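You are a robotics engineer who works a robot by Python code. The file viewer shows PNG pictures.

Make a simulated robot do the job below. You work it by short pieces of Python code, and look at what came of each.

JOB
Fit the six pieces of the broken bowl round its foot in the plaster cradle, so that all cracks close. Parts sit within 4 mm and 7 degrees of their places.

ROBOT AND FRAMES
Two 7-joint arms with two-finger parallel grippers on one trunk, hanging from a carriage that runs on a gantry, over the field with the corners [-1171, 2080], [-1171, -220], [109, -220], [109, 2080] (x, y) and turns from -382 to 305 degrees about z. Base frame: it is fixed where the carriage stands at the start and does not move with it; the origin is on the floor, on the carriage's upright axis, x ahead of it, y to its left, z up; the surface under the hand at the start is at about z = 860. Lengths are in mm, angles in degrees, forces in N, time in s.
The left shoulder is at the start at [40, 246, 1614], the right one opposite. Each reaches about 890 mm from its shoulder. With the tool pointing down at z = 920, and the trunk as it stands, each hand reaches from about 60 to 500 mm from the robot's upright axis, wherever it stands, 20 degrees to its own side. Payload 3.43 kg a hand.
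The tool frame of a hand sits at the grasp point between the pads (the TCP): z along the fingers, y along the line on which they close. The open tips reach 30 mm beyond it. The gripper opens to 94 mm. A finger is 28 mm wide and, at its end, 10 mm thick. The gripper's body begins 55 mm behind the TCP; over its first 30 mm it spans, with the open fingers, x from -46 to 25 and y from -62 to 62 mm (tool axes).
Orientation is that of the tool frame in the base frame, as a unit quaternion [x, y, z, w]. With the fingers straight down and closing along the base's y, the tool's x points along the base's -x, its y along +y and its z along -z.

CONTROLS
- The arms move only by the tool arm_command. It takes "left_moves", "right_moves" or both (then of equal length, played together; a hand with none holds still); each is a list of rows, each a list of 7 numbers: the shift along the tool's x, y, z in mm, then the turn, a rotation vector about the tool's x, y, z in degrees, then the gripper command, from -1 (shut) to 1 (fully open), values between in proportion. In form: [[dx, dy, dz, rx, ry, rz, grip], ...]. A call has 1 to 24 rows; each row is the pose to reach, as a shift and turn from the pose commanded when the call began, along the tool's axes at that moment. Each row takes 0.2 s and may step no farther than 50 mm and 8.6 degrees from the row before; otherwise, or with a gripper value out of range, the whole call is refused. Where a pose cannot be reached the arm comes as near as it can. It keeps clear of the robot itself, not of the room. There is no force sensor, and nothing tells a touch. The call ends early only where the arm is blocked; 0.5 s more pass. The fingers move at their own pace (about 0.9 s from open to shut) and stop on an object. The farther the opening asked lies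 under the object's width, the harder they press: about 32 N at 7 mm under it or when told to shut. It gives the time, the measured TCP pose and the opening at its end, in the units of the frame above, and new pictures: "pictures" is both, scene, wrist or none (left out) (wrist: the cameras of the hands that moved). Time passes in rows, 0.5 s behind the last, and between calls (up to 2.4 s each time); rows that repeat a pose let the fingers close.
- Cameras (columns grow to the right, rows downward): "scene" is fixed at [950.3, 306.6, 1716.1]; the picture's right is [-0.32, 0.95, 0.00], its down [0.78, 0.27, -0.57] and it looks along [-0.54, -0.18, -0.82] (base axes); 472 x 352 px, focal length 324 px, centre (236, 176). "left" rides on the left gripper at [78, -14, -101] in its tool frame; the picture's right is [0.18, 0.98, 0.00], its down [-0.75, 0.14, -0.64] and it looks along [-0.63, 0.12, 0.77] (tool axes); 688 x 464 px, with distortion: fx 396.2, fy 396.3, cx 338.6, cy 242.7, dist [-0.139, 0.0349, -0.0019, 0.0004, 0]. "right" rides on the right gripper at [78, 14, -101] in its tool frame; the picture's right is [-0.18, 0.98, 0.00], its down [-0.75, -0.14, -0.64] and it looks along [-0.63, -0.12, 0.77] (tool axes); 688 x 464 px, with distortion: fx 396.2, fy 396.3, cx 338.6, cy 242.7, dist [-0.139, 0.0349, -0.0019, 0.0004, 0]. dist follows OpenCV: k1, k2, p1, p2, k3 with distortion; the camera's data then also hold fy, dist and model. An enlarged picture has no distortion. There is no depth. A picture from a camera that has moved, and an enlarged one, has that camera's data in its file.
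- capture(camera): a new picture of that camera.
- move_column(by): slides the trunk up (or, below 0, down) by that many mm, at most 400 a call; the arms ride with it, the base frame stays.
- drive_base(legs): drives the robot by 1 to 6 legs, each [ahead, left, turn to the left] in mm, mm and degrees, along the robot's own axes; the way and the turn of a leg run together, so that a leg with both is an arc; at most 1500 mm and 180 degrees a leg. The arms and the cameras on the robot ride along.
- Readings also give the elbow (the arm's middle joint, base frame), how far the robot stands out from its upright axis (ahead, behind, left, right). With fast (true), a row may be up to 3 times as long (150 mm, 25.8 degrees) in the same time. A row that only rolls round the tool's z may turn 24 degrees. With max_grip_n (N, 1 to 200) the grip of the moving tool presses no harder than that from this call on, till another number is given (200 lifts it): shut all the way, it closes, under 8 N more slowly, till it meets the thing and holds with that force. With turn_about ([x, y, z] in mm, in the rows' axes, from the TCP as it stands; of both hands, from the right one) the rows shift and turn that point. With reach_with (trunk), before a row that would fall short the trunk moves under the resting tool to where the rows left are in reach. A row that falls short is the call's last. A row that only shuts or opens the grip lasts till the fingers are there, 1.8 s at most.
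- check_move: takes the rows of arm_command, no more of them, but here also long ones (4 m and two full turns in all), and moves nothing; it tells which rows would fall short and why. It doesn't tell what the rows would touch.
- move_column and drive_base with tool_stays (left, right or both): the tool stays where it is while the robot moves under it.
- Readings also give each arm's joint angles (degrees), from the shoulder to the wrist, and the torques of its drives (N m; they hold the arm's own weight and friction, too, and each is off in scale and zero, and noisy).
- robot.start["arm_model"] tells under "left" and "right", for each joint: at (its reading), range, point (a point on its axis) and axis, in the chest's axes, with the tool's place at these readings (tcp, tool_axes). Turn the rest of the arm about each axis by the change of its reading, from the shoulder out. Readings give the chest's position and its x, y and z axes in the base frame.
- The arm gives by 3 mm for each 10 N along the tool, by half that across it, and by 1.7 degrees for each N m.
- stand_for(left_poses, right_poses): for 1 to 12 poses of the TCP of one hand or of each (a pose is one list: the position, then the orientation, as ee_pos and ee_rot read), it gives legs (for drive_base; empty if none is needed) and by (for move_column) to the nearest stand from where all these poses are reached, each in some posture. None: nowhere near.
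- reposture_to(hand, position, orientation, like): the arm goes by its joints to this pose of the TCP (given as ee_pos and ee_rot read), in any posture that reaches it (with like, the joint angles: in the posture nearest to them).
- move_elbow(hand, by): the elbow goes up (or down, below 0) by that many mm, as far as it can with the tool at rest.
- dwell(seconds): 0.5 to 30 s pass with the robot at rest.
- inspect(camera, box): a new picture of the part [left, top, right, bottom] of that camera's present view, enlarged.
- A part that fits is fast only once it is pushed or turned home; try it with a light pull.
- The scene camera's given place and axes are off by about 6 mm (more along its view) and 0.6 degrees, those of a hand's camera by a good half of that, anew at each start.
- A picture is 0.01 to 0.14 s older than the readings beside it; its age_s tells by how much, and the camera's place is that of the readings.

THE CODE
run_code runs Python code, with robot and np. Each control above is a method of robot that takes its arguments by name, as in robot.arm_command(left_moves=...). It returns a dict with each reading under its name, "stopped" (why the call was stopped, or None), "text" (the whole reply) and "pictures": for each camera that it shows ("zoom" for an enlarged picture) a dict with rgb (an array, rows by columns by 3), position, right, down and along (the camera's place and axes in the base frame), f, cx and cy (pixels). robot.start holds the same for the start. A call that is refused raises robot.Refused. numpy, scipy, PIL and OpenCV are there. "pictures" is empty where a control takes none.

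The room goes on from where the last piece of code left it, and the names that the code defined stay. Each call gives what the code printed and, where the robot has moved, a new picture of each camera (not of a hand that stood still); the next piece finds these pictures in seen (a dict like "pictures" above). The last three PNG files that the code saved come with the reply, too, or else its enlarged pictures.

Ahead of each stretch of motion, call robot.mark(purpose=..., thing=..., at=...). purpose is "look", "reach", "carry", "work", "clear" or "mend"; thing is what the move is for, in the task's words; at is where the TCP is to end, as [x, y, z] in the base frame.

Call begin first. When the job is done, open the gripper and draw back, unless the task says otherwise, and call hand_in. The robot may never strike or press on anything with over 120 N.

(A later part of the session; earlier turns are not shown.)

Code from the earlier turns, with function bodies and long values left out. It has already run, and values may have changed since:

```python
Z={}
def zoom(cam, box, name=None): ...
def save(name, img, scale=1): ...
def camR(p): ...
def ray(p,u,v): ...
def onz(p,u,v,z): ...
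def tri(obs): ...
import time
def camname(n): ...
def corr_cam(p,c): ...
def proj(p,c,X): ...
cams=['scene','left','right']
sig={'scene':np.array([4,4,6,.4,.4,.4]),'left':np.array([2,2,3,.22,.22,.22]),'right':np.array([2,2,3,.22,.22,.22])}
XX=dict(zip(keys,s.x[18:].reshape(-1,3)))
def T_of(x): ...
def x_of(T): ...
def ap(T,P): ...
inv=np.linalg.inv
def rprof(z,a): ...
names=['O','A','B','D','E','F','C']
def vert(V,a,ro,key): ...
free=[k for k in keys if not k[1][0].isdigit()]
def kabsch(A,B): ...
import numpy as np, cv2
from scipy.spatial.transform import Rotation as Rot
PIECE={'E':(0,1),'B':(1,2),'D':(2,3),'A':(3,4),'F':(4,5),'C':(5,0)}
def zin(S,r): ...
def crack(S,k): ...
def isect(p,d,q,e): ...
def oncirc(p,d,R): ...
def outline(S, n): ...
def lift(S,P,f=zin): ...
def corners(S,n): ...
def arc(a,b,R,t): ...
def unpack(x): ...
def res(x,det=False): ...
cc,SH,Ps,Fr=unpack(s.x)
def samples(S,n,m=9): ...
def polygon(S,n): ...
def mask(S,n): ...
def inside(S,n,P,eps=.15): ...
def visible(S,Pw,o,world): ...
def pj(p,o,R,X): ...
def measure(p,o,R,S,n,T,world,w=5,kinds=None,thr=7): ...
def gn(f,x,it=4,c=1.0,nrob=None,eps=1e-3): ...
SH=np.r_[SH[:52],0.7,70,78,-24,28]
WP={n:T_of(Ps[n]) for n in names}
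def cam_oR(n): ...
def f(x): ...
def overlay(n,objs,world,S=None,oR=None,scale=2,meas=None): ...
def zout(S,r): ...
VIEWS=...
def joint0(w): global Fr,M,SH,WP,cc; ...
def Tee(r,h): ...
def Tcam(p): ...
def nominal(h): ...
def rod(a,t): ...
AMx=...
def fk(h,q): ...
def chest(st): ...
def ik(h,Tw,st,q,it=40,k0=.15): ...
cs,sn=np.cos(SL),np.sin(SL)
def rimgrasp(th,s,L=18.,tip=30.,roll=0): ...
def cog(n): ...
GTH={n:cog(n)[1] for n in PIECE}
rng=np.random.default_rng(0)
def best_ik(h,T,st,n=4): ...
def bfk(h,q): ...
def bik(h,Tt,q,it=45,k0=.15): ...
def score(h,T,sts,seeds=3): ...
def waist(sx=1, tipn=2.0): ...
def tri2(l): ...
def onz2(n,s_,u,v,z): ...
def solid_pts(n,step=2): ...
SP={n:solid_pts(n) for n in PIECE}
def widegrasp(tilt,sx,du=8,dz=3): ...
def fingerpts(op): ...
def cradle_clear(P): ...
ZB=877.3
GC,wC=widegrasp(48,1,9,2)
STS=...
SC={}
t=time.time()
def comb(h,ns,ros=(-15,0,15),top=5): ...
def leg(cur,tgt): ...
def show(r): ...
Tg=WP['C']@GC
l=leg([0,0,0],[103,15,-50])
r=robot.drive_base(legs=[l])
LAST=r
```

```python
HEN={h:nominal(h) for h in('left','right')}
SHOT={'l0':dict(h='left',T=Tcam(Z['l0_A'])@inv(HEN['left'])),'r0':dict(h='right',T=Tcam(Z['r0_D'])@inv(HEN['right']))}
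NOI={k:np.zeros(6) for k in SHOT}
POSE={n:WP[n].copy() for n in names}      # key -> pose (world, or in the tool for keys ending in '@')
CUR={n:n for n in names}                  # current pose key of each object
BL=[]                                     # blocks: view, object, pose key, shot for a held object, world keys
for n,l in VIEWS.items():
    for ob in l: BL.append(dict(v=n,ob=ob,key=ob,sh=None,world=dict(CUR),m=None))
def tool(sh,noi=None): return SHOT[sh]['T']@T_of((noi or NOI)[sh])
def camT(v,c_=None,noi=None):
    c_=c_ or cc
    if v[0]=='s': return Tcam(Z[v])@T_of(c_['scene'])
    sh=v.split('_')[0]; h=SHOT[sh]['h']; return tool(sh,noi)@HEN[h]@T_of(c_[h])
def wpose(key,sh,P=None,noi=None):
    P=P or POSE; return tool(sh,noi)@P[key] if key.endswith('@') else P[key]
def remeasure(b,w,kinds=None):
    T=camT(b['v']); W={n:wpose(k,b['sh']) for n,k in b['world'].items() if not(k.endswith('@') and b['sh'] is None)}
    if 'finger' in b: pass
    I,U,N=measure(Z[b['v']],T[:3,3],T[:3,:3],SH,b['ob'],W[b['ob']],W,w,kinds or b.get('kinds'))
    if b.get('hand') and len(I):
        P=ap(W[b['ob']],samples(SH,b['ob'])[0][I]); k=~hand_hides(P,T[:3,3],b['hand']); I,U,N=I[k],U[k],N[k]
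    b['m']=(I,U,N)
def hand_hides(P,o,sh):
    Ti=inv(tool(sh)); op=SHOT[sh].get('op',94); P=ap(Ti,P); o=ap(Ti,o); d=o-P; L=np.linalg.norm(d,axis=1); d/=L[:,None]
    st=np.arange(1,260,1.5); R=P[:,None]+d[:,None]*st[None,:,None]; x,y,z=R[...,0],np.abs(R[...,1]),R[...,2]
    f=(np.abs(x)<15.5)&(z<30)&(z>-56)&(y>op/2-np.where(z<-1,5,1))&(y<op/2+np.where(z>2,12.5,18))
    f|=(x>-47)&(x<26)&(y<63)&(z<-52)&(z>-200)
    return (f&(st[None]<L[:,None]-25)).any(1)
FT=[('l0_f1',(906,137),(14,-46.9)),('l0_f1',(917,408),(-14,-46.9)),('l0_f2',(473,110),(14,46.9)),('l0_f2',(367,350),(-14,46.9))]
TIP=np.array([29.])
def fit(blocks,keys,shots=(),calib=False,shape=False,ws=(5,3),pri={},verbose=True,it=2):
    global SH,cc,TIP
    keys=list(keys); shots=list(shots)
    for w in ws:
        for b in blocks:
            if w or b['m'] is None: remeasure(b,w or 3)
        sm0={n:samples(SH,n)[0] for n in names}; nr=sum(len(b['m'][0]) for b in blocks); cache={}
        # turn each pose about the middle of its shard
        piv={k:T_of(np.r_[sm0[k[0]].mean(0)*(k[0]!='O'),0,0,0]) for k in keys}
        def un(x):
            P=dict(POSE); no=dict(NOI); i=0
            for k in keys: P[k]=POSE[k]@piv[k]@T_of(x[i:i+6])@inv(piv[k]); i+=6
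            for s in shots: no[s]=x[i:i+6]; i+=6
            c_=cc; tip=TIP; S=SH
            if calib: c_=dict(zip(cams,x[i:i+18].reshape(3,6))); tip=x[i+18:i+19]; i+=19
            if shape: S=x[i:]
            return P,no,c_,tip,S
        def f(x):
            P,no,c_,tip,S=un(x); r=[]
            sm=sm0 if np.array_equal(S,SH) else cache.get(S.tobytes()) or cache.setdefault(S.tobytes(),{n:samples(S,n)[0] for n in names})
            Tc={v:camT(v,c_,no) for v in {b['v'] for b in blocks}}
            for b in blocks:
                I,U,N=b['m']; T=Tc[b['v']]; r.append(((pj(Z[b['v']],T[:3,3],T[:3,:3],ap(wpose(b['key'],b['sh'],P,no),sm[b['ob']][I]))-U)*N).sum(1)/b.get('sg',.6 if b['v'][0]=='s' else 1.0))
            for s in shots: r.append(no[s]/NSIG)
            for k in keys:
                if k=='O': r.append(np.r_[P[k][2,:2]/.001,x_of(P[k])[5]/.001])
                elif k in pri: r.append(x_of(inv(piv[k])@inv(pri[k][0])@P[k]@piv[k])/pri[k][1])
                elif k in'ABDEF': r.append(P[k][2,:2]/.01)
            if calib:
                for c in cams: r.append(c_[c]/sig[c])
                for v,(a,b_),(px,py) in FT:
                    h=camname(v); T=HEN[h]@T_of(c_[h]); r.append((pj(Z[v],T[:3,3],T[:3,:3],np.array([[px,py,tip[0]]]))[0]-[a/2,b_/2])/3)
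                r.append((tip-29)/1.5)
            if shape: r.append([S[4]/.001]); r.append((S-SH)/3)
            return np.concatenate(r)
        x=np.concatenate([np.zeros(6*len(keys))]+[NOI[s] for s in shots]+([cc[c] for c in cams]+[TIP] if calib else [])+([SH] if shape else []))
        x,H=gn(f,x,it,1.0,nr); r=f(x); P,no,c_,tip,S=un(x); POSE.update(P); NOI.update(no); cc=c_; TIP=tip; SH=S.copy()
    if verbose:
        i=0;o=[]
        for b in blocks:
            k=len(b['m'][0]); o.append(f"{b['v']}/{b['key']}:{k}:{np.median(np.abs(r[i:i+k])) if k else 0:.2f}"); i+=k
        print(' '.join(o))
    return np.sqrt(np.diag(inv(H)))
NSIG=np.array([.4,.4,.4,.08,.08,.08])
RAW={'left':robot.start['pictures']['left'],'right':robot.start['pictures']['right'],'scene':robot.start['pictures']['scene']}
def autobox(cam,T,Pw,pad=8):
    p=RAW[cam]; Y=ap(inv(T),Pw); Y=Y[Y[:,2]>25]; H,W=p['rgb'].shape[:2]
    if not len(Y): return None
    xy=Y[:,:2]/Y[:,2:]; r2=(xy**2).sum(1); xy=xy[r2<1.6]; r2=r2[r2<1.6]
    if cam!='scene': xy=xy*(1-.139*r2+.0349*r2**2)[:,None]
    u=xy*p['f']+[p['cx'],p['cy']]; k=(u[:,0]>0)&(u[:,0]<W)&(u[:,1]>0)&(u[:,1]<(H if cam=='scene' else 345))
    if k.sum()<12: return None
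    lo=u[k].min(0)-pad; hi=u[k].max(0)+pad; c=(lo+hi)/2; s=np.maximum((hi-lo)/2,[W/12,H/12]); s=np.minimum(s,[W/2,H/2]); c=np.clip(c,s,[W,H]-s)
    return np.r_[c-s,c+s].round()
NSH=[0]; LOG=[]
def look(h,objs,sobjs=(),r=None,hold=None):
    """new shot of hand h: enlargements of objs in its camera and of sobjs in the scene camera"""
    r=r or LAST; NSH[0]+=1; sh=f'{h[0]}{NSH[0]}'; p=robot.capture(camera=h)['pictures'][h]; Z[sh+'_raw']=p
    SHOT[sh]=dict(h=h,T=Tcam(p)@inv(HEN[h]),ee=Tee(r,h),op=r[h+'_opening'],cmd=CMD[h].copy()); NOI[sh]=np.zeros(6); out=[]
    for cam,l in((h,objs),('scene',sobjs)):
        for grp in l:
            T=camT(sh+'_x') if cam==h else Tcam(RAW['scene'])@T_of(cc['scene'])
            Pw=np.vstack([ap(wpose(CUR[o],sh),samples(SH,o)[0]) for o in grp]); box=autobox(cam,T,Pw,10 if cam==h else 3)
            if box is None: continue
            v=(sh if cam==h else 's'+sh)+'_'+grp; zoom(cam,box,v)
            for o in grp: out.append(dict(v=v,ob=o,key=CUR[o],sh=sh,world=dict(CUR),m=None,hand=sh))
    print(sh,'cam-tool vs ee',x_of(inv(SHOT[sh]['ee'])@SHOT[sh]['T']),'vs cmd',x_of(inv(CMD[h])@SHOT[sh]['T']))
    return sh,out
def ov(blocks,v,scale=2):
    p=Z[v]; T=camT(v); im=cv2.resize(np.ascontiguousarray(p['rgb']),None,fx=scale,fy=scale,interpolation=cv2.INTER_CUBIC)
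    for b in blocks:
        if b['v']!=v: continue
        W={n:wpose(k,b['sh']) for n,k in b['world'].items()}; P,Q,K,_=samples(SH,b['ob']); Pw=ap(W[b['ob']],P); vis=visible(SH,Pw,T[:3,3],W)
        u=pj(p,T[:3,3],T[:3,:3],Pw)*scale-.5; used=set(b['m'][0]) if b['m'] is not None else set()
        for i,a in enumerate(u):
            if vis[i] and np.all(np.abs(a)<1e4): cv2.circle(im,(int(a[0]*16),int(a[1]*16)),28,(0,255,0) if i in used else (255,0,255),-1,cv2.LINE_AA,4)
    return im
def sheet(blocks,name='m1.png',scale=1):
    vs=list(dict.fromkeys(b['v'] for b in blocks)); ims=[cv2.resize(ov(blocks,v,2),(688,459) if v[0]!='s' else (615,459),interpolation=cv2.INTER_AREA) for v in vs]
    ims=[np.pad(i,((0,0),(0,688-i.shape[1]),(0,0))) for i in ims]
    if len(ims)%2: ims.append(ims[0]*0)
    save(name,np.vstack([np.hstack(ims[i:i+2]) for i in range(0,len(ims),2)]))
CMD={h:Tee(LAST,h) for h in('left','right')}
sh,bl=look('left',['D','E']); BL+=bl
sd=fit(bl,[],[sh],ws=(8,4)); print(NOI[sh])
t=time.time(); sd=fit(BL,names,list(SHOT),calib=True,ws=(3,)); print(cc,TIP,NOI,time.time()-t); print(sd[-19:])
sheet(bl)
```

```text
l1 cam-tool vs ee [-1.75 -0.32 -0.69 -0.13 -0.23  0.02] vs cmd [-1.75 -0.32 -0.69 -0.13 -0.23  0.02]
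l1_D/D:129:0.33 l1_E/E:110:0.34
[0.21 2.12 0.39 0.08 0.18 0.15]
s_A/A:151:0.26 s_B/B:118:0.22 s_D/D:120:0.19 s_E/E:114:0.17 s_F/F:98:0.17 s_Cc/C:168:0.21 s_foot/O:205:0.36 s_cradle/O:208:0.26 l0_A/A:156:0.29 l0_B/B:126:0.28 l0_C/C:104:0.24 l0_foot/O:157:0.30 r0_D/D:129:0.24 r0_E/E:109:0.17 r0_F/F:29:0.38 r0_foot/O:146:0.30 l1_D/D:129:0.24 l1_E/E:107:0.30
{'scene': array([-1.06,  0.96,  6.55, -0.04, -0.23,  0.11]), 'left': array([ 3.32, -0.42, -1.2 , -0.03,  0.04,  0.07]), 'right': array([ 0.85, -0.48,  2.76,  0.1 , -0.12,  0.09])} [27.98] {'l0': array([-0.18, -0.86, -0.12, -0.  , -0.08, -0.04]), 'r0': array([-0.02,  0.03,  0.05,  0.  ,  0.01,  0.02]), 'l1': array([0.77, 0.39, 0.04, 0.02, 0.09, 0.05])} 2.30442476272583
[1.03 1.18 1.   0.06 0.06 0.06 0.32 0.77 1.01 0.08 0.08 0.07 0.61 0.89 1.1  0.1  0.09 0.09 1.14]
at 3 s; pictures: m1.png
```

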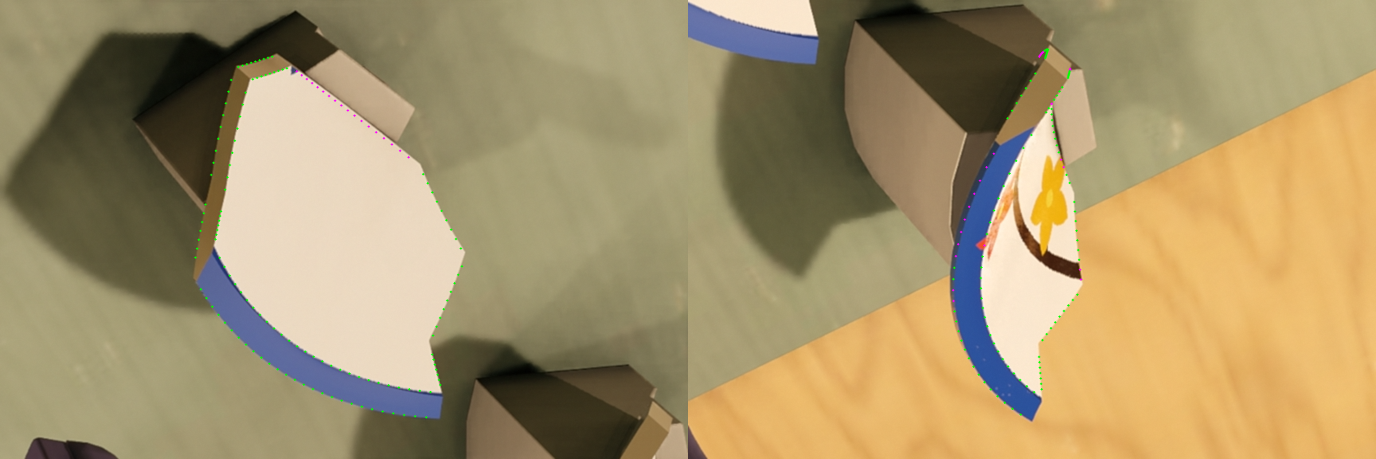

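```python
def mix(A,B,t):
    T=np.eye(4); T[:3,3]=A[:3,3]*(1-t)+B[:3,3]*t; T[:3,:3]=A[:3,:3]@Rot.from_rotvec(Rot.from_matrix(A[:3,:3].T@B[:3,:3]).as_rotvec()*t).as_matrix(); return T
def dist(A,B): d=x_of(inv(A)@B); return np.linalg.norm(d[:3]),np.linalg.norm(d[3:])
def up(T,z): T=T.copy(); T[2,3]+=z; return T
def back(T,d): return T@T_of([0,0,-d,0,0,0])
def path(W,v=35,w=7.6,blend=.35,ease=True):
    D=[W[0]]; n=len(W)-1
    cost=lambda A,B:max(dist(A,B)[0]/v,dist(A,B)[1]/w,1e-6); L=[cost(W[i],W[i+1]) for i in range(n)]
    bl=[0]+[min(blend*L[i-1],blend*L[i],3) for i in range(1,n)]+[0]
    for i in range(n):
        a=bl[i]/L[i]; b=1-bl[i+1]/L[i]
        for t in np.linspace(a,b,max(3,int(L[i]*5)))[1:]: D.append(mix(W[i],W[i+1],t))
        if i<n-1:
            A=D[-1]; B=mix(W[i+1],W[i+2],bl[i+1]/L[i+1])
            for t in np.linspace(0,1,16)[1:]: D.append(mix(mix(A,W[i+1],t),mix(W[i+1],B,t),t))
    s=np.r_[0,np.cumsum([cost(a,b) for a,b in zip(D,D[1:])])]
    N=max(1,int(np.ceil(s[-1]+(1.2 if ease and s[-1]>1 else 0)))); st=np.ones(N)
    if ease and N>2: st[0]=.5; st[-1]=.35
    ss=np.cumsum(st)/st.sum()*s[-1]; out=[]
    for x in ss:
        i=min(np.searchsorted(s,x,'right')-1,len(D)-2); out.append(mix(D[i],D[i+1],(x-s[i])/(s[i+1]-s[i])))
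    return out
GRIP={'left':1.,'right':1.}
def gval(op): return float(np.clip(op/94*2-1,-1,1))
def rows(h,Ps,g,T0=None):
    T0=CMD[h] if T0 is None else T0
    return [[float(a) for a in x_of(inv(T0)@P)]+[float(gg)] for P,gg in zip(Ps,g)]
def check(h,Ps):
    if len(Ps)>24: Ps=[Ps[i] for i in np.linspace(0,len(Ps)-1,24).round().astype(int)]
    r=robot.check_move(**{h+'_moves':rows(h,Ps,[GRIP[h]]*len(Ps))}); print(r['text']); return r
def run(h,Ps,g=None,**kw):
    global LAST
    g=GRIP[h] if g is None else g; g=[g]*len(Ps) if np.isscalar(g) else list(g)
    nc=int(np.ceil(len(Ps)/23))
    for idx in np.array_split(np.arange(len(Ps)),nc):
        r=robot.arm_command(**{h+'_moves':rows(h,[Ps[i] for i in idx],[g[i] for i in idx])},pictures='none',**kw); LAST=r
        CMD[h]=Ps[idx[-1]].copy(); GRIP[h]=g[idx[-1]]; e=x_of(inv(CMD[h])@Tee(r,h)); LOG.append((h,CMD[h].copy(),r))
        print('t',r['clock'],'stopped',r['stopped'],'pos',r[h+'_ee_pos'],'err',e,'open',r[h+'_opening'],'q',r[h+'_joint angles'],'chest',r['chest position'])
        extra=[l for l in r['text'].split('\n') if not any(l.startswith(k) for k in('clock','left_','right_','trunk travel','robot x','stands out','chest'))]
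        if extra: print(extra)
        if r['stopped'] or np.linalg.norm(e[:3])>8 or np.linalg.norm(e[3:])>4: print('OFF COURSE'); return False
    return True
NSIG=np.array([.55,.55,.55,.1,.1,.1])
for s_,h,r_ in(('l0','left',robot.start),('r0','right',robot.start),('l1','left',LAST)):
    SHOT[s_]['ee']=Tee(r_,h); SHOT[s_]['cam']=SHOT[s_]['T'].copy(); SHOT[s_]['T']=mix(SHOT[s_]['T'],SHOT[s_]['ee'],.5)
sd=fit(BL,names,list(SHOT),calib=True,ws=(0,),verbose=False); print(cc,TIP,NOI)
CMD['left']=tool('l1')
Tg=POSE['C']@GC; pre=back(Tg,45); print(x_of(inv(CMD['left'])@pre))
P1=path([CMD['left'],back(Tg,110),pre]); print(len(P1))
mid=mix(CMD['left'],back(Tg,45),.8); mid[:3,3]=back(Tg,95)[:3,3]
P1=path([CMD['left'],mid,pre]); print(len(P1)); r=check('left',P1+[Tg]); print(r.keys())
```

```text
{'scene': array([-0.71,  1.16,  6.72, -0.04, -0.2 ,  0.06]), 'left': array([ 3.34, -0.29, -0.95, -0.03,  0.06,  0.1 ]), 'right': array([ 1.36, -0.8 ,  3.04,  0.1 , -0.12,  0.1 ])} [27.78] {'l0': array([ 0.02, -1.04, -0.04,  0.01, -0.04, -0.02]), 'r0': array([-0.04,  0.1 ,  0.12,  0.01,  0.02,  0.04]), 'l1': array([ 0.74,  0.61, -0.14, -0.01,  0.05,  0.05])}
[  33.44  -48.14  188.29   -3.89    1.1  -172.41]
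26
24
left hand would fall short: row 20 (row 20: the arm would meet the robot's body; short by 3.0 mm and 2.0 degrees; another posture of the arm reaches the last pose; with reach_with the robot looks for a place from which the rows are in reach)
dict_keys(['stopped', 'text', 'left hand would fall short', 'pictures'])
at 3 s; pictures: scene
```

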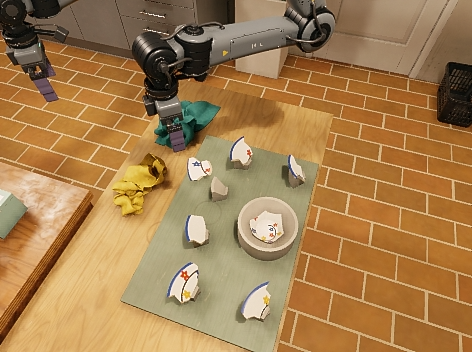

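```python
def stand(r): return [r['chest position'][0],r['chest position'][1],r['robot x, y, heading'][2],r['chest position'][2]]
def track(h,Ps,q,st,show_=4,k0=.08):
    q=np.array(q,float)[None]; out=[]
    for i,P in enumerate(Ps):
        q,sc=bik(h,(inv(chest(st))@P)[None],q,12,k0); out.append(sc[0])
        if show_ and (i%show_==0 or i==len(Ps)-1):
            el=ap(chest(st),bfk(h,q)[2][0,3]); print(i,q[0].round(),round(sc[0]),el.round())
    return q[0],min(out)
def spin(A,B,sgn,n=3):
    """waypoints from A to B, rolling about the tool's z in the given direction"""
    za,zb=A[:3,2],B[:3,2]; c=np.cross(za,zb); sw=c/max(np.linalg.norm(c),1e-9)*np.arctan2(np.linalg.norm(c),za@zb)
    Rr=(Rot.from_rotvec(sw).as_matrix()@A[:3,:3]).T@B[:3,:3]; a=np.degrees(np.arctan2(Rr[1,0],Rr[0,0]))
    if sgn and a*sgn<0: a+=360*sgn
    def at(t):
        T=np.eye(4); T[:3,:3]=Rot.from_rotvec(sw*t).as_matrix()@A[:3,:3]@rod([0,0,1],np.radians(a*t)); T[:3,3]=A[:3,3]*(1-t)+B[:3,3]*t; return T
    return at,a
st=stand(LAST); q0=LAST['left_joint angles']; Tp=POSE['O']@GC
for sg in(-1,1):
    at,a=spin(CMD['left'],pre,sg); print('roll',a)
    W=[CMD['left'],at(.4),at(.8),pre]; P1=path(W); q,m=track('left',P1+[Tg],q0,st,6)
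    P2=path([Tg,up(Tg,130),up(Tp,70),Tp]); print('carry',dist(Tg,Tp)); q,m=track('left',P2,q,st,5)
    check('left',P1[2::3]+[Tg]+P2[2::2]+[Tp])
```

```text
roll -172.45571864884286
0 [ -27.   -1.    5.  127.    7. -101.   -8.] 14 [ 233.  236. 1297.]
6 [-28.   3.  -4. 120.  26. -93.  28.] 22 [ 247.  254. 1299.]
12 [-26.  -1.  -7. 111.  44. -86.  56.] 22 [ 235.  229. 1294.]
18 [-23. -14.   2. 101.  48. -74.  85.] 9 [ 192.  167. 1297.]
24 [-20. -17.  11.  86.  27. -63. 132.] 6 [ 194.  145. 1296.]
carry (np.float64(261.48495500883985), np.float64(78.68148710301296))
0 [-22. -15.   8.  90.  28. -66. 134.] 8 [ 192.  157. 1297.]
5 [-28. -23.  35. 116. -42. -78. 160.] -5 [ 146.  165. 1319.]
10 [-35.  12.  43.  97. -84. -26. 172.] -6 [ 279.  329. 1331.]
15 [-29.  45.   6.  55. -72.  23. 142.] 12 [ 445.  364. 1389.]
16 [-26.  45.   1.  51. -71.  25. 140.] 13 [ 453.  354. 1384.]
left hand would fall short: row 7, 11, 12, 13, 14, 15, 16, 17, 18 (row 7: the arm would meet the robot's body; short by 12.0 mm and 11.0 degrees; another posture of the arm reaches the last pose; with reach_with the robot looks for a place from which the rows are in reach)
roll 187.54428135115714
0 [ -27.   -2.    6.  127.    5. -101.  -14.] 14 [ 229.  233. 1297.]
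6 [-28.  -4.   7. 121.  -3. -93. -54.] 19 [ 216.  231. 1300.]
12 [-28.  -3.   8. 114. -19. -87. -84.] 20 [ 220.  234. 1300.]
18 [ -26.    6.    3.  104.  -40.  -79. -101.] 29 [ 270.  256. 1295.]
24 [ -16.   26.  -19.   94.  -48.  -64. -114.] 36 [ 385.  274. 1307.]
26 [ -11.   28.  -30.   84.  -37.  -56. -119.] 47 [ 409.  259. 1307.]
carry (np.float64(261.48495500883985), np.float64(78.68148710301296))
0 [ -11.   29.  -29.   88.  -41.  -58. -115.] 43 [ 411.  266. 1310.]
5 [ -29.   44.  -13.  115.  -52.  -48. -115.] 29 [ 432.  363. 1380.]
10 [ -53.   74.  -16.  106.  -10.    6. -147.] 13 [ 524.  398. 1528.]
15 [ -14.   70.  -66.   71.    4.   46. -163.] 9 [ 540.  357. 1472.]
16 [  -8.   68.  -74.   68.    8.   47. -160.] 12 [ 541.  348. 1461.]
left hand would fall short: row 11, 12, 13, 14, 15, 16, 17, 18 (row 11: the arm would meet the robot's body; short by 22.0 mm and 4.0 degrees; another posture of the arm reaches the last pose; with reach_with the robot looks for a place from which the rows are in reach)
at 3 s; pictures: scene
```

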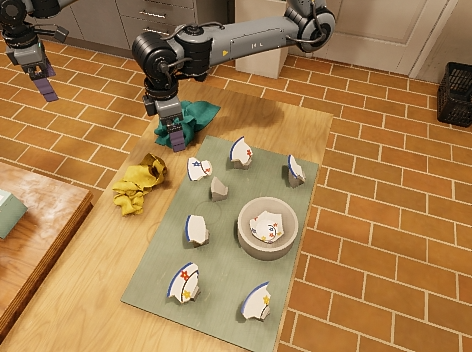

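```python
def chk(h,Ps):
    r=robot.check_move(**{h+'_moves':rows(h,Ps,[GRIP[h]]*len(Ps))}); return r[h+' hand would fall short']
at,a=spin(CMD['left'],pre,1); A_=[at(.33),at(.66),pre,Tg]
for lift_ in (30,60,90,130):
    print(lift_,chk('left',A_+[up(Tg,lift_),mix(up(Tg,lift_),up(Tp,70),.25),mix(up(Tg,lift_),up(Tp,70),.5),mix(up(Tg,lift_),up(Tp,70),.75),up(Tp,70),Tp]))
def family(h,T,st,n=300):
    m=AMx[h]; q=m['rng'][:,0]+(m['rng'][:,1]-m['rng'][:,0])*rng.uniform(.05,.95,(n,7))
    q,sc=bik(h,np.tile(inv(chest(st))@T,(n,1,1)),q,50,0.002); q=q[sc>0]; sc=sc[sc>0]; el=ap(chest(st),bfk(h,q)[2][:,3]); o=np.argsort(q[:,6]); last=None
    for i in o:
        if last is None or np.abs(q[i]-last).max()>14: print(q[i].round(),round(sc[i]),el[i].round()); last=q[i]
print('pre'); family('left',pre,st); print('place'); family('left',Tp,st)
```

```text
30 row 6 (row 6: the arm would meet the robot's body; short by 57.0 mm and 19.0 degrees; another posture of the arm reaches the last pose; with reach_with the robot looks for a place from which the rows are in reach)
60 row 6 (row 6: the arm would meet the robot's body; short by 55.0 mm and 19.0 degrees; another posture of the arm reaches the last pose; with reach_with the robot looks for a place from which the rows are in reach)
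90 row 6, 7, 8, 9, 10 (row 6: the arm would meet the robot's body; short by 51.0 mm and 18.0 degrees; another posture of the arm reaches the last pose; with reach_with the robot looks for a place from which the rows are in reach)
130 row 6, 7, 8, 9, 10 (row 6: the arm would meet the robot's body; short by 42.0 mm and 15.0 degrees; another posture of the arm reaches the last pose; with reach_with the robot looks for a place from which the rows are in reach)
pre
[ -26.    5.   -3.   97.  -13.  -73. -171.] 1 [ 260.  250. 1295.]
[ -24.   10.   -5.   96.  -25.  -72. -155.] 17 [ 287.  261. 1295.]
[ -21.   18.  -11.   95.  -39.  -68. -134.] 38 [ 335.  271. 1298.]
[ -16.   25.  -19.   94.  -47.  -64. -118.] 37 [ 383.  274. 1306.]
[ -10.   33.  -31.   93.  -50.  -58. -104.] 34 [ 432.  269. 1319.]
[ -1.  39. -45.  93. -51. -52. -92.] 33 [ 479.  256. 1336.]
[ 11.  44. -63.  93. -49. -46. -80.] 35 [ 523.  232. 1358.]
[ 22.  46. -78.  94. -46. -42. -72.] 38 [ 552.  208. 1375.]
[ 34.  46. -95.  94. -43. -37. -64.] 41 [ 577.  177. 1396.]
[  45.   43. -112.   95.  -38.  -33.  -56.] 35 [ 595.  139. 1416.]
[  55.   39. -126.   95.  -33.  -29.  -48.] 21 [ 604.  100. 1435.]
[  64.   31. -142.   96.  -26.  -25.  -38.] 5 [ 604.   46. 1457.]
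[-20. -21.  11.  94.  43. -66. 114.] 2 [ 175.  127. 1304.]
[-23. -14.   5.  95.  34. -70. 130.] 9 [ 189.  168. 1298.]
[-25.  -9.   1.  96.  23. -72. 145.] 14 [ 204.  197. 1296.]
[-26.  -4.  -0.  97.  12. -73. 160.] 12 [ 220.  219. 1296.]
place
[ -18.   67.  -56.   68.   -6.   47. -170.] 2 [ 527.  361. 1457.]
[ 162.  113.  124.   68.   -6.   47. -170.] 2 [ 527.  360. 1458.]
[ -18.   67.  -56.   68.   -6.   47. -170.] 2 [ 527.  360. 1458.]
[ 162.  113.  124.   68.   -6.   47. -170.] 2 [ 527.  360. 1458.]
[ -18.   67.  -56.   68.   -6.   47. -170.] 2 [ 527.  360. 1458.]
[ 162.  113.  123.   68.   -6.   47. -170.] 2 [ 527.  360. 1458.]
[ -18.   67.  -57.   68.   -6.   47. -170.] 2 [ 527.  360. 1458.]
[ 162.  113.  123.   68.   -6.   47. -170.] 2 [ 527.  360. 1458.]
[ -18.   67.  -57.   68.   -6.   47. -170.] 2 [ 527.  360. 1458.]
[ 162.  113.  123.   68.   -6.   47. -170.] 2 [ 527.  360. 1458.]
[ -18.   67.  -57.   68.   -6.   47. -170.] 2 [ 527.  360. 1458.]
[ 163.  113.  123.   68.   -5.   47. -170.] 2 [ 528.  360. 1458.]
[ -17.   67.  -57.   68.   -5.   47. -170.] 2 [ 528.  360. 1458.]
[ 163.  113.  123.   68.   -5.   47. -169.] 3 [ 528.  360. 1458.]
[ -17.   67.  -57.   68.   -5.   47. -169.] 3 [ 528.  360. 1458.]
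[ 163.  113.  122.   68.   -4.   47. -169.] 3 [ 529.  359. 1458.]
[ -16.   67.  -60.   68.   -3.   47. -168.] 4 [ 530.  358. 1459.]
[ 167.  112.  115.   68.    1.   47. -165.] 3 [ 535.  354. 1460.]
[ -13.   68.  -65.   68.    2.   47. -164.] 8 [ 535.  354. 1460.]
[ 168.  112.  114.   68.    2.   47. -164.] 2 [ 535.  354. 1460.]
[ -12.   68.  -68.   68.    3.   47. -163.] 9 [ 536.  353. 1460.]
[ 168.  112.  112.   68.    3.   47. -163.] 2 [ 536.  353. 1460.]
[ -11.   68.  -70.   68.    5.   47. -162.] 10 [ 538.  351. 1460.]
[   0.   68.  -89.   67.   19.   46. -151.] 21 [ 550.  336. 1459.]
[  12.   67. -110.   64.   35.   44. -140.] 32 [ 561.  318. 1453.]
[  18.   64. -124.   61.   46.   40. -131.] 23 [ 565.  302. 1444.]
[  23.   60. -139.   57.   59.   35. -121.] 8 [ 567.  282. 1429.]
[   6.    2.   84.   63.   39. -115.  -15.] 0 [ 374.  143. 1277.]
[   8.    0.   91.   66.   22. -113.   -2.] 2 [ 372.  129. 1277.]
[  10.   -0.   97.   68.    7. -113.    9.] 2 [ 374.  120. 1278.]
[  12.    0.  103.   68.   -8. -113.   20.] 2 [ 381.  114. 1280.]
[  14.    1.  109.   66.  -23. -113.   31.] 2 [ 390.  113. 1282.]
[  15.    4.  115.   63.  -38. -115.   42.] 0 [ 402.  118. 1284.]
[-22.  39.  16.  43. -82.  10. 130.] 2 [ 440.  335. 1361.]
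[-26.  45.   1.  51. -70.  26. 140.] 14 [ 453.  355. 1385.]
[-28.  54. -16.  59. -52.  38. 156.] 16 [ 475.  370. 1416.]
[-28.  59. -28.  64. -36.  43. 168.] 4 [ 494.  372. 1435.]
at 3 s; pictures: scene
```

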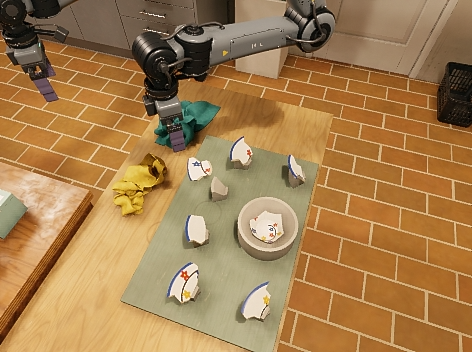

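```python
def near(h,T,st,q):
    q,sc=bik(h,(inv(chest(st))@T)[None],np.array([q],float),30,0.0); return q[0],sc[0]
def jline(h,qa,qb,st,n=8):
    for t in np.linspace(0,1,n+1):
        q=np.array(qa)*(1-t)+np.array(qb)*t; T=chest(st)@fk(h,q)[0]; print(round(t,2),T[:3,3].round(),T[:3,2].round(2),'low',ap(T,fingerpts(94))[:,2].min().round())
pre=back(Tg,70)
qp,sc=near('left',pre,st,[11,44,-63,93,-49,-46,-80]); print(qp,sc); jline('left',q0,qp,st)
q,m=track('left',path([pre,Tg])+path([Tg,up(Tg,110),up(Tp,60),Tp]),qp,st,2,0.0)
```

```text
[ 11.23  45.88 -61.04  98.28 -54.16 -47.22 -75.48] 29.838169263939115
0.0 [ 494.  -14. 1145.] [-0.  0. -1.] low 1115.0
0.12 [ 501.  -77. 1143.] [ 0.12 -0.08 -0.99] low 1107.0
0.25 [ 494. -132. 1140.] [ 0.19 -0.17 -0.97] low 1096.0
0.38 [ 474. -171. 1129.] [ 0.21 -0.26 -0.94] low 1081.0
0.5 [ 450. -189. 1109.] [ 0.19 -0.31 -0.93] low 1060.0
0.62 [ 428. -182. 1079.] [ 0.13 -0.32 -0.94] low 1031.0
0.75 [ 416. -151. 1043.] [ 0.06 -0.26 -0.96] low 1000.0
0.88 [ 418.  -95. 1008.] [ 0.   -0.14 -0.99] low 971.0
1.0 [437. -19. 982.] [-0.04  0.03 -1.  ] low 950.0
0 [ 11.  45. -62.  96. -51. -47. -78.] 33 [ 527.  235. 1361.]
2 [ 11.  41. -65.  86. -42. -44. -87.] 42 [ 512.  222. 1346.]
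4 [ 11.  42. -65.  88. -43. -44. -85.] 41 [ 515.  225. 1349.]
6 [ 10.  47. -60. 102. -57. -48. -73.] 27 [ 532.  244. 1370.]
8 [  5.  62. -61. 112. -38. -41. -92.] 32 [ 554.  302. 1429.]
10 [  -2.   73.  -65.  113.  -15.  -26. -115.] 31 [ 563.  338. 1484.]
12 [  -7.   79.  -68.  109.   -1.   -7. -131.] 35 [ 567.  353. 1520.]
14 [ -10.   82.  -71.  100.    7.   13. -143.] 29 [ 568.  358. 1535.]
16 [ -12.   81.  -73.   88.   12.   34. -152.] 20 [ 564.  361. 1530.]
18 [  -9.   71.  -74.   71.    9.   46. -159.] 13 [ 546.  352. 1473.]
19 [  -8.   68.  -74.   68.    9.   47. -159.] 13 [ 541.  348. 1461.]
at 3 s; pictures: none, as the robot has not moved
```

```python
pre=back(Tg,45); at,a=spin(CMD['left'],pre,1); A_=[at(.25),at(.5),at(.75),pre,Tg]
q,m=track('left',path([CMD['left'],at(.4),at(.8),pre,Tg]),q0,st,9,0.0)
track('left',path([Tg,up(Tg,110),up(Tp,60),Tp]),q,st,3,0.0)
for dx,dy,fr in((0,0,0),(0,0,.3),(50,0,0),(50,0,.3),(100,0,0),(100,-40,.3),(100,0,.3),(60,-40,.5),(120,0,.5),(0,60,.5)):
    a_=up(Tg,100); b_=up(Tp,60); v_=mix(a_,b_,fr); v_[:3,3]=mix(a_,b_,.3)[:3,3]+[dx,dy,0]
    P2=path([Tg,a_,v_,b_,Tp],v=45,w=9,ease=False); P2=[P2[i] for i in np.unique(np.linspace(0,len(P2)-1,19).round().astype(int))]
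    print(dx,dy,fr,len(P2),chk('left',A_+P2))
```

```text
0 [ -27.   -2.    6.  127.    4. -101.  -14.] 14 [ 228.  231. 1297.]
9 [-28.  -6.  10. 117. -20. -90. -64.] 17 [ 211.  224. 1300.]
18 [-25.   7.   3. 104. -44. -78. -96.] 30 [ 278.  257. 1295.]
26 [ -13.   26.  -27.   85.  -36.  -58. -124.] 48 [ 394.  261. 1303.]
0 [ -14.   26.  -24.   88.  -39.  -60. -122.] 45 [ 391.  268. 1305.]
3 [ -24.   24.   -6.  108.  -64.  -66. -113.] 20 [ 358.  302. 1315.]
6 [ -41.   42.   -2.  112.  -43.  -35. -139.] 25 [ 398.  395. 1399.]
9 [ -53.   51.    5.  103.  -36.   -2. -160.] 12 [ 425.  427. 1460.]
12 [ -52.   68.  -12.   88.  -21.   33. -172.] 0 [ 502.  408. 1508.]
15 [ -19.   66.  -53.   68.   -9.   47. -172.] 0 [ 524.  362. 1456.]
0 0 0 14 row 9, 10, 11, 12, 13, 14, 15, 16, 17, 18, 19 (row 9: the arm would meet the robot's body; short by 25.0 mm and 2.0 degrees; another posture of the arm reaches the last pose; with reach_with the robot looks for a place from which the rows are in reach)
0 0 0.3 12 row 8, 9, 10, 11, 12, 13, 14, 15, 16, 17 (row 8: the arm would meet the robot's body; short by 19.0 mm and 6.0 degrees; another posture of the arm reaches the last pose; with reach_with the robot looks for a place from which the rows are in reach)
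50 0 0 14 row 10, 11, 12, 13, 14, 15, 16, 17, 18, 19 (row 10: the arm would meet the robot's body; short by 31.0 mm and 9.0 degrees; another posture of the arm reaches the last pose; with reach_with the robot looks for a place from which the rows are in reach)
50 0 0.3 12 row 8, 9, 10, 11, 12, 13, 14, 15, 16, 17 (row 8: the arm would meet the robot's body; short by 25.0 mm and 6.0 degrees; another posture of the arm reaches the last pose; with reach_with the robot looks for a place from which the rows are in reach)
100 0 0 15 row 11, 12, 13, 14, 15, 16, 17, 18, 19, 20 (row 11: the arm would meet the robot's body; short by 25.0 mm and 8.0 degrees; another posture of the arm reaches the last pose; with reach_with the robot looks for a place from which the rows are in reach)
100 -40 0.3 13 row 8, 9, 10, 11, 12, 13, 14, 15, 16, 17, 18 (row 8: the arm would meet the robot's body; short by 10.0 mm and 2.0 degrees; another posture of the arm reaches the last pose; with reach_with the robot looks for a place from which the rows are in reach)
100 0 0.3 13 row 8, 9, 10, 11, 12, 13, 14, 15, 16, 17, 18 (row 8: the arm would meet the robot's body; short by 10.0 mm and 1.0 degrees; another posture of the arm reaches the last pose; with reach_with the robot looks for a place from which the rows are in reach)
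60 -40 0.5 12 row 8, 9, 10, 11, 12, 13, 14, 15, 16, 17 (row 8: the arm would meet the robot's body; short by 12.0 mm and 4.0 degrees; another posture of the arm reaches the last pose; with reach_with the robot looks for a place from which the rows are in reach)
120 0 0.5 12 row 8, 9, 10, 11, 12, 13, 14, 15, 16, 17 (row 8: the arm would meet the robot's body; short by 18.0 mm and 4.0 degrees; another posture of the arm reaches the last pose; with reach_with the robot looks for a place from which the rows are in reach)
0 60 0.5 12 row 8, 9, 10, 11, 12, 13, 14, 15, 16, 17 (row 8: the arm would meet the robot's body; short by 21.0 mm and 6.0 degrees; another posture of the arm reaches the last pose; with reach_with the robot looks for a place from which the rows are in reach)
at 3 s; pictures: scene
```

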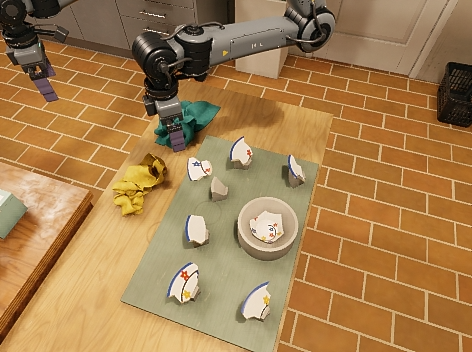

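```python
def look(h,objs,sobjs=(),r=None):
    r=r or LAST; NSH[0]+=1; sh=f'{h[0]}{NSH[0]}'; p=robot.capture(camera=h)['pictures'][h]; Z[sh+'_raw']=p
    Tc=Tcam(p)@inv(HEN[h]); SHOT[sh]=dict(h=h,cam=Tc,T=mix(Tc,Tee(r,h),.5),ee=Tee(r,h),op=r[h+'_opening'],cmd=CMD[h].copy(),r=r); NOI[sh]=np.zeros(6); out=[]
    for cam,l in((h,objs),('scene',sobjs)):
        for grp in l:
            T=camT(sh+'_x') if cam==h else Tcam(RAW['scene'])@T_of(cc['scene'])
            Pw=np.vstack([ap(wpose(CUR[o],sh),samples(SH,o)[0]) for o in grp]); box=autobox(cam,T,Pw,10 if cam==h else 3)
            if box is None: continue
            v=(sh if cam==h else 's'+sh)+'_'+grp; zoom(cam,box,v)
            for o in grp: out.append(dict(v=v,ob=o,key=CUR[o],sh=sh,world=dict(CUR),m=None,hand=sh))
    print(sh,'cam-tool vs ee',x_of(inv(SHOT[sh]['ee'])@Tc),'mean vs cmd',x_of(inv(CMD[h])@SHOT[sh]['T']))
    return sh,out
W=[CMD['left'],at(.4),at(.8),pre]; P1=path(W,w=8.4); print(len(P1))
robot.mark(purpose='reach',thing='bowl piece lying on the board',at=[float(a) for a in Tg[:3,3]])
def run(h,Ps,g=None,**kw):
    global LAST
    g=GRIP[h] if g is None else g; g=[g]*len(Ps) if np.isscalar(g) else list(g)
    nc=int(np.ceil(len(Ps)/24))
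    if nc==1 and max(dist(CMD[h],P)[1] for P in Ps)>172: nc=2
    for idx in np.array_split(np.arange(len(Ps)),nc):
        r=robot.arm_command(**{h+'_moves':rows(h,[Ps[i] for i in idx],[g[i] for i in idx])},pictures='none',**kw); LAST=r
        CMD[h]=Ps[idx[-1]].copy(); GRIP[h]=g[idx[-1]]; e=x_of(inv(CMD[h])@Tee(r,h)); LOG.append((h,CMD[h].copy(),r))
        print('t',r['clock'],'stopped',r['stopped'],'pos',r[h+'_ee_pos'],'err',e,'open',r[h+'_opening'],'q',r[h+'_joint angles'],'chest',r['chest position'])
        extra=[l for l in r['text'].split('\n') if not any(l.startswith(k) for k in('clock','left_','right_','trunk travel','robot x','stands out','chest'))]
        if extra: print(extra)
        if r['stopped'] or np.linalg.norm(e[:3])>8 or np.linalg.norm(e[3:])>4: print('OFF COURSE'); return False
    return True
run('left',P1)
sh,bl=look('left',['C','A'],['C'])
sd=fit(bl,[],[sh],ws=(14,7,4)); print(NOI[sh]); sheet(bl)
```

```text
24
t 5.6 stopped None pos [465.5, -15.5, 1050.9] err [ 0.24  0.43 -0.49  0.27 -0.2   0.23] open 93.8 q [-27.1, -4.1, 10.6, 113.2, -30.0, -86.9, -76.1] chest [102.9, 14.0, 1612.7]
["left joints allow a turn about the tool's z of: [140.0, -340.0]"]
t 8.4 stopped None pos [437.8, -17.6, 957.3] err [ 0.66 -1.66 -0.46  0.17  0.08 -0.02] open 93.8 q [-15.9, 25.6, -20.0, 93.6, -46.2, -63.5, -117.8] chest [103.0, 14.3, 1612.9]
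["left joints allow a turn about the tool's z of: [130.0, -180.0]"]
l2 cam-tool vs ee [-2.85  0.04  0.2  -0.    0.1   0.08] mean vs cmd [-0.77 -1.64 -0.35  0.17  0.13  0.02]
l2_C/C:130:0.41 sl2_C/C:74:0.26
[ 1.78 -0.15 -0.8   0.01  0.05 -0.05]
at 8 s; pictures: scene, left, m1.png
```

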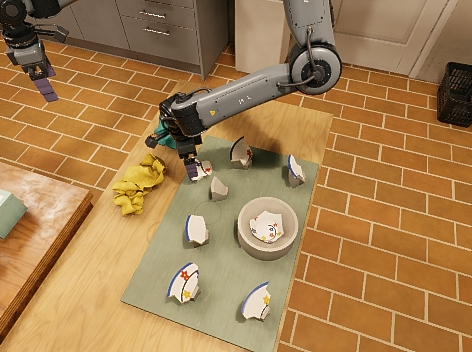

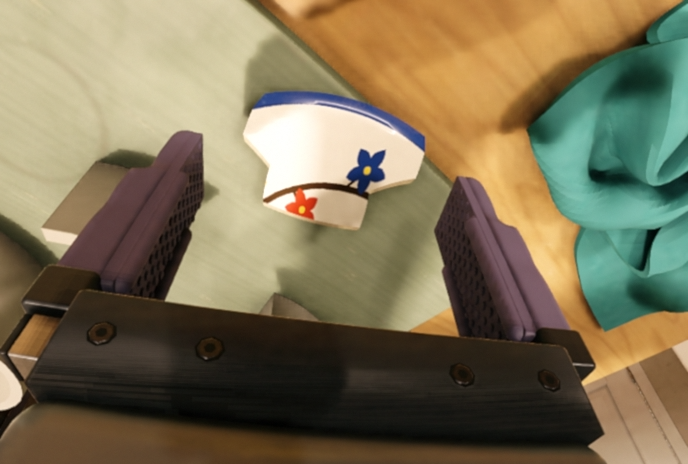

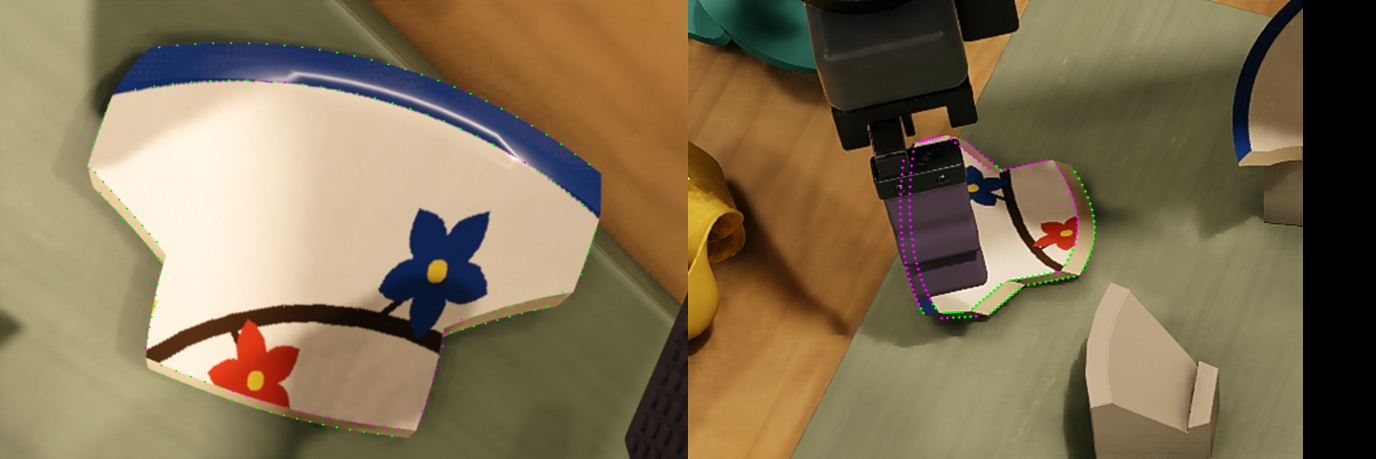

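```python
bl=[b for b in bl if b['v'][0]!='s']; BL+=bl; NSIG=np.array([.7,.7,.7,.1,.1,.1])
t=time.time(); sd=fit(BL,names,list(SHOT),calib=True,shape=True,ws=(3,),it=2); print(cc,TIP,NOI,time.time()-t); print(SH[:10],SH[52:]); print(sd[-76:-57])
GC,wC=widegrasp(48,1,9,2); Tg=POSE['C']@GC; Tp=POSE['O']@GC
print('target in tool',x_of(inv(tool('l2'))@Tg),'tool vs cmd',x_of(inv(CMD['left'])@tool('l2')),wC)
st=stand(LAST); q0=LAST['left_joint angles']
P2=[Tg]+path([Tg,up(Tg,110),up(Tp,60),Tp],v=28,w=6); print(len(P2)); print(chk('left',P2)); track('left',P2,q0,st,1,0.0)
```

```text
s_A/A:151:0.25 s_B/B:118:0.22 s_D/D:120:0.16 s_E/E:114:0.19 s_F/F:98:0.18 s_Cc/C:168:0.24 s_foot/O:206:0.32 s_cradle/O:208:0.27 l0_A/A:156:0.30 l0_B/B:126:0.24 l0_C/C:104:0.27 l0_foot/O:155:0.34 r0_D/D:129:0.24 r0_E/E:109:0.17 r0_F/F:28:0.39 r0_foot/O:146:0.29 l1_D/D:129:0.25 l1_E/E:106:0.21 l2_C/C:130:0.36
{'scene': array([-1.01,  1.45,  5.66, -0.02, -0.14,  0.08]), 'left': array([ 3.48, -0.27, -1.52, -0.03,  0.05,  0.13]), 'right': array([ 1.46, -0.95,  2.54,  0.09, -0.12,  0.13])} [27.79] {'l0': array([ 0.26, -0.43, -0.07, -0.02, -0.03, -0.01]), 'r0': array([-0.03,  0.18,  0.18,  0.01,  0.02,  0.04]), 'l1': array([0.96, 0.45, 0.05, 0.01, 0.04, 0.05]), 'l2': array([ 0.88, -0.02, -0.28, -0.  ,  0.02, -0.02])} 5.437108993530273
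[83.49 89.17  1.19 -0.01  0.    1.2  -0.   -1.94  0.16 -0.05] [  0.45  70.81  78.57 -23.96  28.  ]
[1.35 1.34 1.87 0.07 0.08 0.09 0.36 0.78 0.97 0.08 0.1  0.09 0.82 1.05 1.18 0.11 0.11 0.12 1.15]
target in tool [-1.12  1.98 45.73 -0.44 -0.14  0.32] tool vs cmd [ 0.11 -1.65 -0.64  0.17  0.15  0.  ] 84.3959914931176
21
Traceback (most recent call last):
  File "code29", line 7, in <module>
    P2=[Tg]+path([Tg,up(Tg,110),up(Tp,60),Tp],v=28,w=6); print(len(P2)); print(chk('left',P2)); track('left',P2,q0,st,1,0.0)
                                                                               ~~~^^^^^^^^^^^
  File "code25", line 3, in chk
    r=robot.check_move(**{h+'_moves':rows(h,Ps,[GRIP[h]]*len(Ps))}); return r[h+' hand would fall short']
                                                                            ~^^^^^^^^^^^^^^^^^^^^^^^^^^^^
KeyError: 'left hand would fall short'
at 8 s; pictures: scene
```

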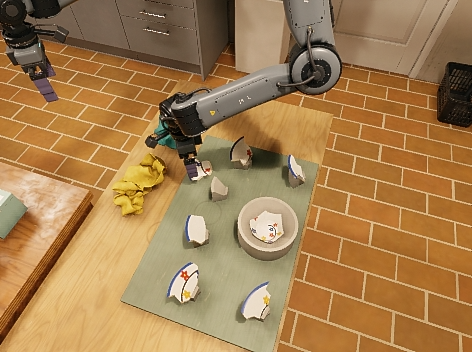

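```python
def chk(h,Ps):
    r=robot.check_move(**{h+'_moves':rows(h,Ps,[GRIP[h]]*len(Ps))}); return r['text']
print(chk('left',P2)); track('left',P2,q0,st,2,0.0)
print(SH[:10])
```

```text
every row is in reach
0 [ -12.   26.  -27.   84.  -36.  -57. -123.] 48 [ 397.  261. 1304.]
2 [ -16.   26.  -21.   93.  -46.  -63. -118.] 38 [ 387.  275. 1307.]
4 [ -20.   22.   -9.  103.  -64.  -69. -110.] 20 [ 359.  280. 1305.]
6 [ -28.   32.   -7.  110.  -56.  -56. -120.] 28 [ 381.  339. 1342.]
8 [ -37.   40.   -4.  112.  -45.  -40. -135.] 29 [ 397.  383. 1386.]
10 [ -45.   46.    0.  110.  -39.  -24. -147.] 21 [ 408.  411. 1424.]
12 [ -51.   50.    4.  105.  -36.   -7. -158.] 14 [ 423.  425. 1455.]
14 [ -54.   56.    3.   98.  -34.   11. -167.] 5 [ 447.  427. 1479.]
16 [ -53.   67.   -8.   89.  -24.   30. -172.] 0 [ 494.  412. 1505.]
18 [ -31.   72.  -41.   77.  -10.   45. -172.] 0 [ 529.  379. 1492.]
20 [ -18.   66.  -54.   67.   -8.   47. -172.] 0 [ 526.  361. 1457.]
[83.49 89.17  1.19 -0.01  0.    1.2  -0.   -1.94  0.16 -0.05]
at 8 s; pictures: scene
```

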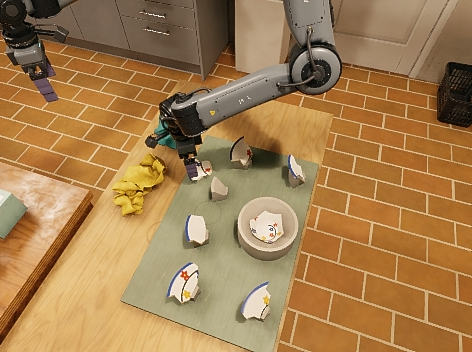

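```python
GC,wC=widegrasp(48,1,9,2.5); Tg=POSE['C']@GC
def tocmd(h,sh,T): return CMD[h]@inv(tool(sh))@T   # commanded pose that puts the real tool at T
Tc=tocmd('left','l2',Tg)
Ps=path([CMD['left'],back(Tc,20),Tc],v=18); print(len(Ps))
if run('left',Ps):
    sh,bl=look('left',['C'],['C'])
    POSE['C1']=POSE['C'].copy(); sd=fit(bl,[],[sh],ws=(10,5,3)); print(NOI[sh],'target in tool',x_of(inv(tool(sh))@Tg)); sheet(bl)
```

```text
4
t 9.7 stopped None pos [432.1, -17.0, 911.9] err [ 0.23  0.15 -1.11  0.    0.04  0.24] open 93.8 q [-12.4, 25.9, -27.1, 84.0, -36.1, -57.0, -123.8] chest [102.9, 14.2, 1612.7]
["left joints allow a turn about the tool's z of: [130.0, -150.0]"]
l3 cam-tool vs ee [-1.21 -1.07  1.95  0.   -0.06 -0.15] mean vs cmd [-0.37 -0.39 -0.14  0.    0.01  0.17]
l3_C/C:90:0.33 sl3_C/C:45:0.25
[ 0.04  0.07 -0.41  0.02 -0.04 -0.05] target in tool [ 0.54 -1.46 -0.09  0.14  0.19 -0.11]
at 10 s; pictures: scene, left, m1.png
```

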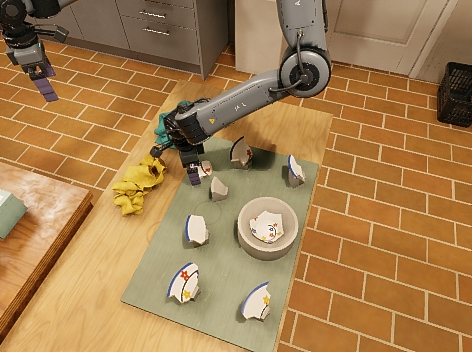

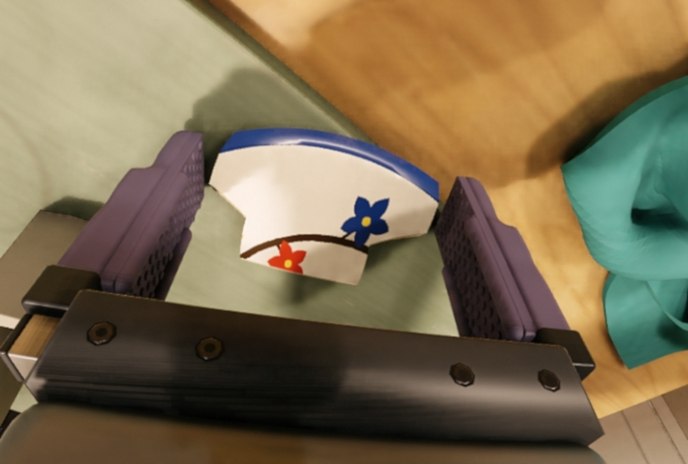

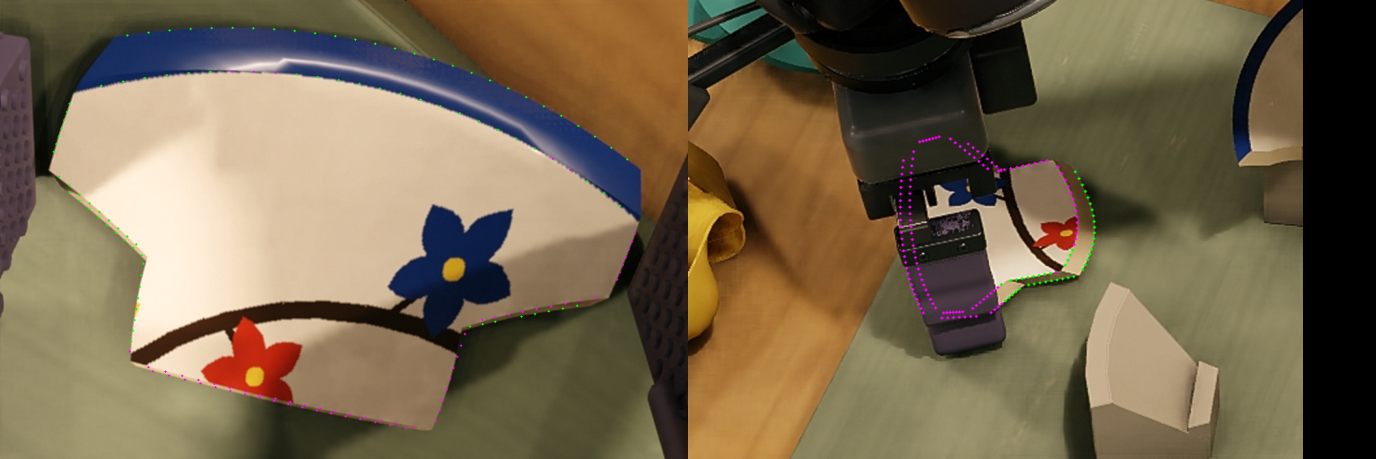

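```python
BL+=[b for b in bl if b['v'][0]!='s']
run('left',[CMD['left']],-1,max_grip_n=20)
POSE['C@']=inv(GC); CUR['C']='C@'
sh,bl=look('left',['C'],['C'])
sd=fit(bl,['C@'],[sh],ws=(16,8,4)); print(NOI[sh],'shard vs plan',x_of(POSE['C@']@GC),sd); sheet(bl)
```

```text
t 10.6 stopped None pos [432.2, -17.1, 912.0] err [ 0.37  0.12 -1.22  0.    0.04  0.24] open 83.6 q [-12.4, 25.9, -27.1, 84.0, -36.1, -57.0, -123.7] chest [103.0, 14.1, 1612.7]
["left joints allow a turn about the tool's z of: [130.0, -150.0]"]
l4 cam-tool vs ee [-1.21 -1.09  1.95  0.01 -0.06 -0.15] mean vs cmd [-0.23 -0.43 -0.24  0.01  0.01  0.17]
l4_C/C@:87:0.28 sl4_C/C@:44:0.27
[-0.23  0.21 -0.09 -0.   -0.02 -0.03] shard vs plan [ 0.04  0.11 -0.28  0.19  0.74  0.24] [0.03 0.07 0.23 0.3  0.21 0.07 0.19 0.41 0.59 0.1  0.1  0.1 ]
at 11 s; pictures: scene, left, m1.png
```

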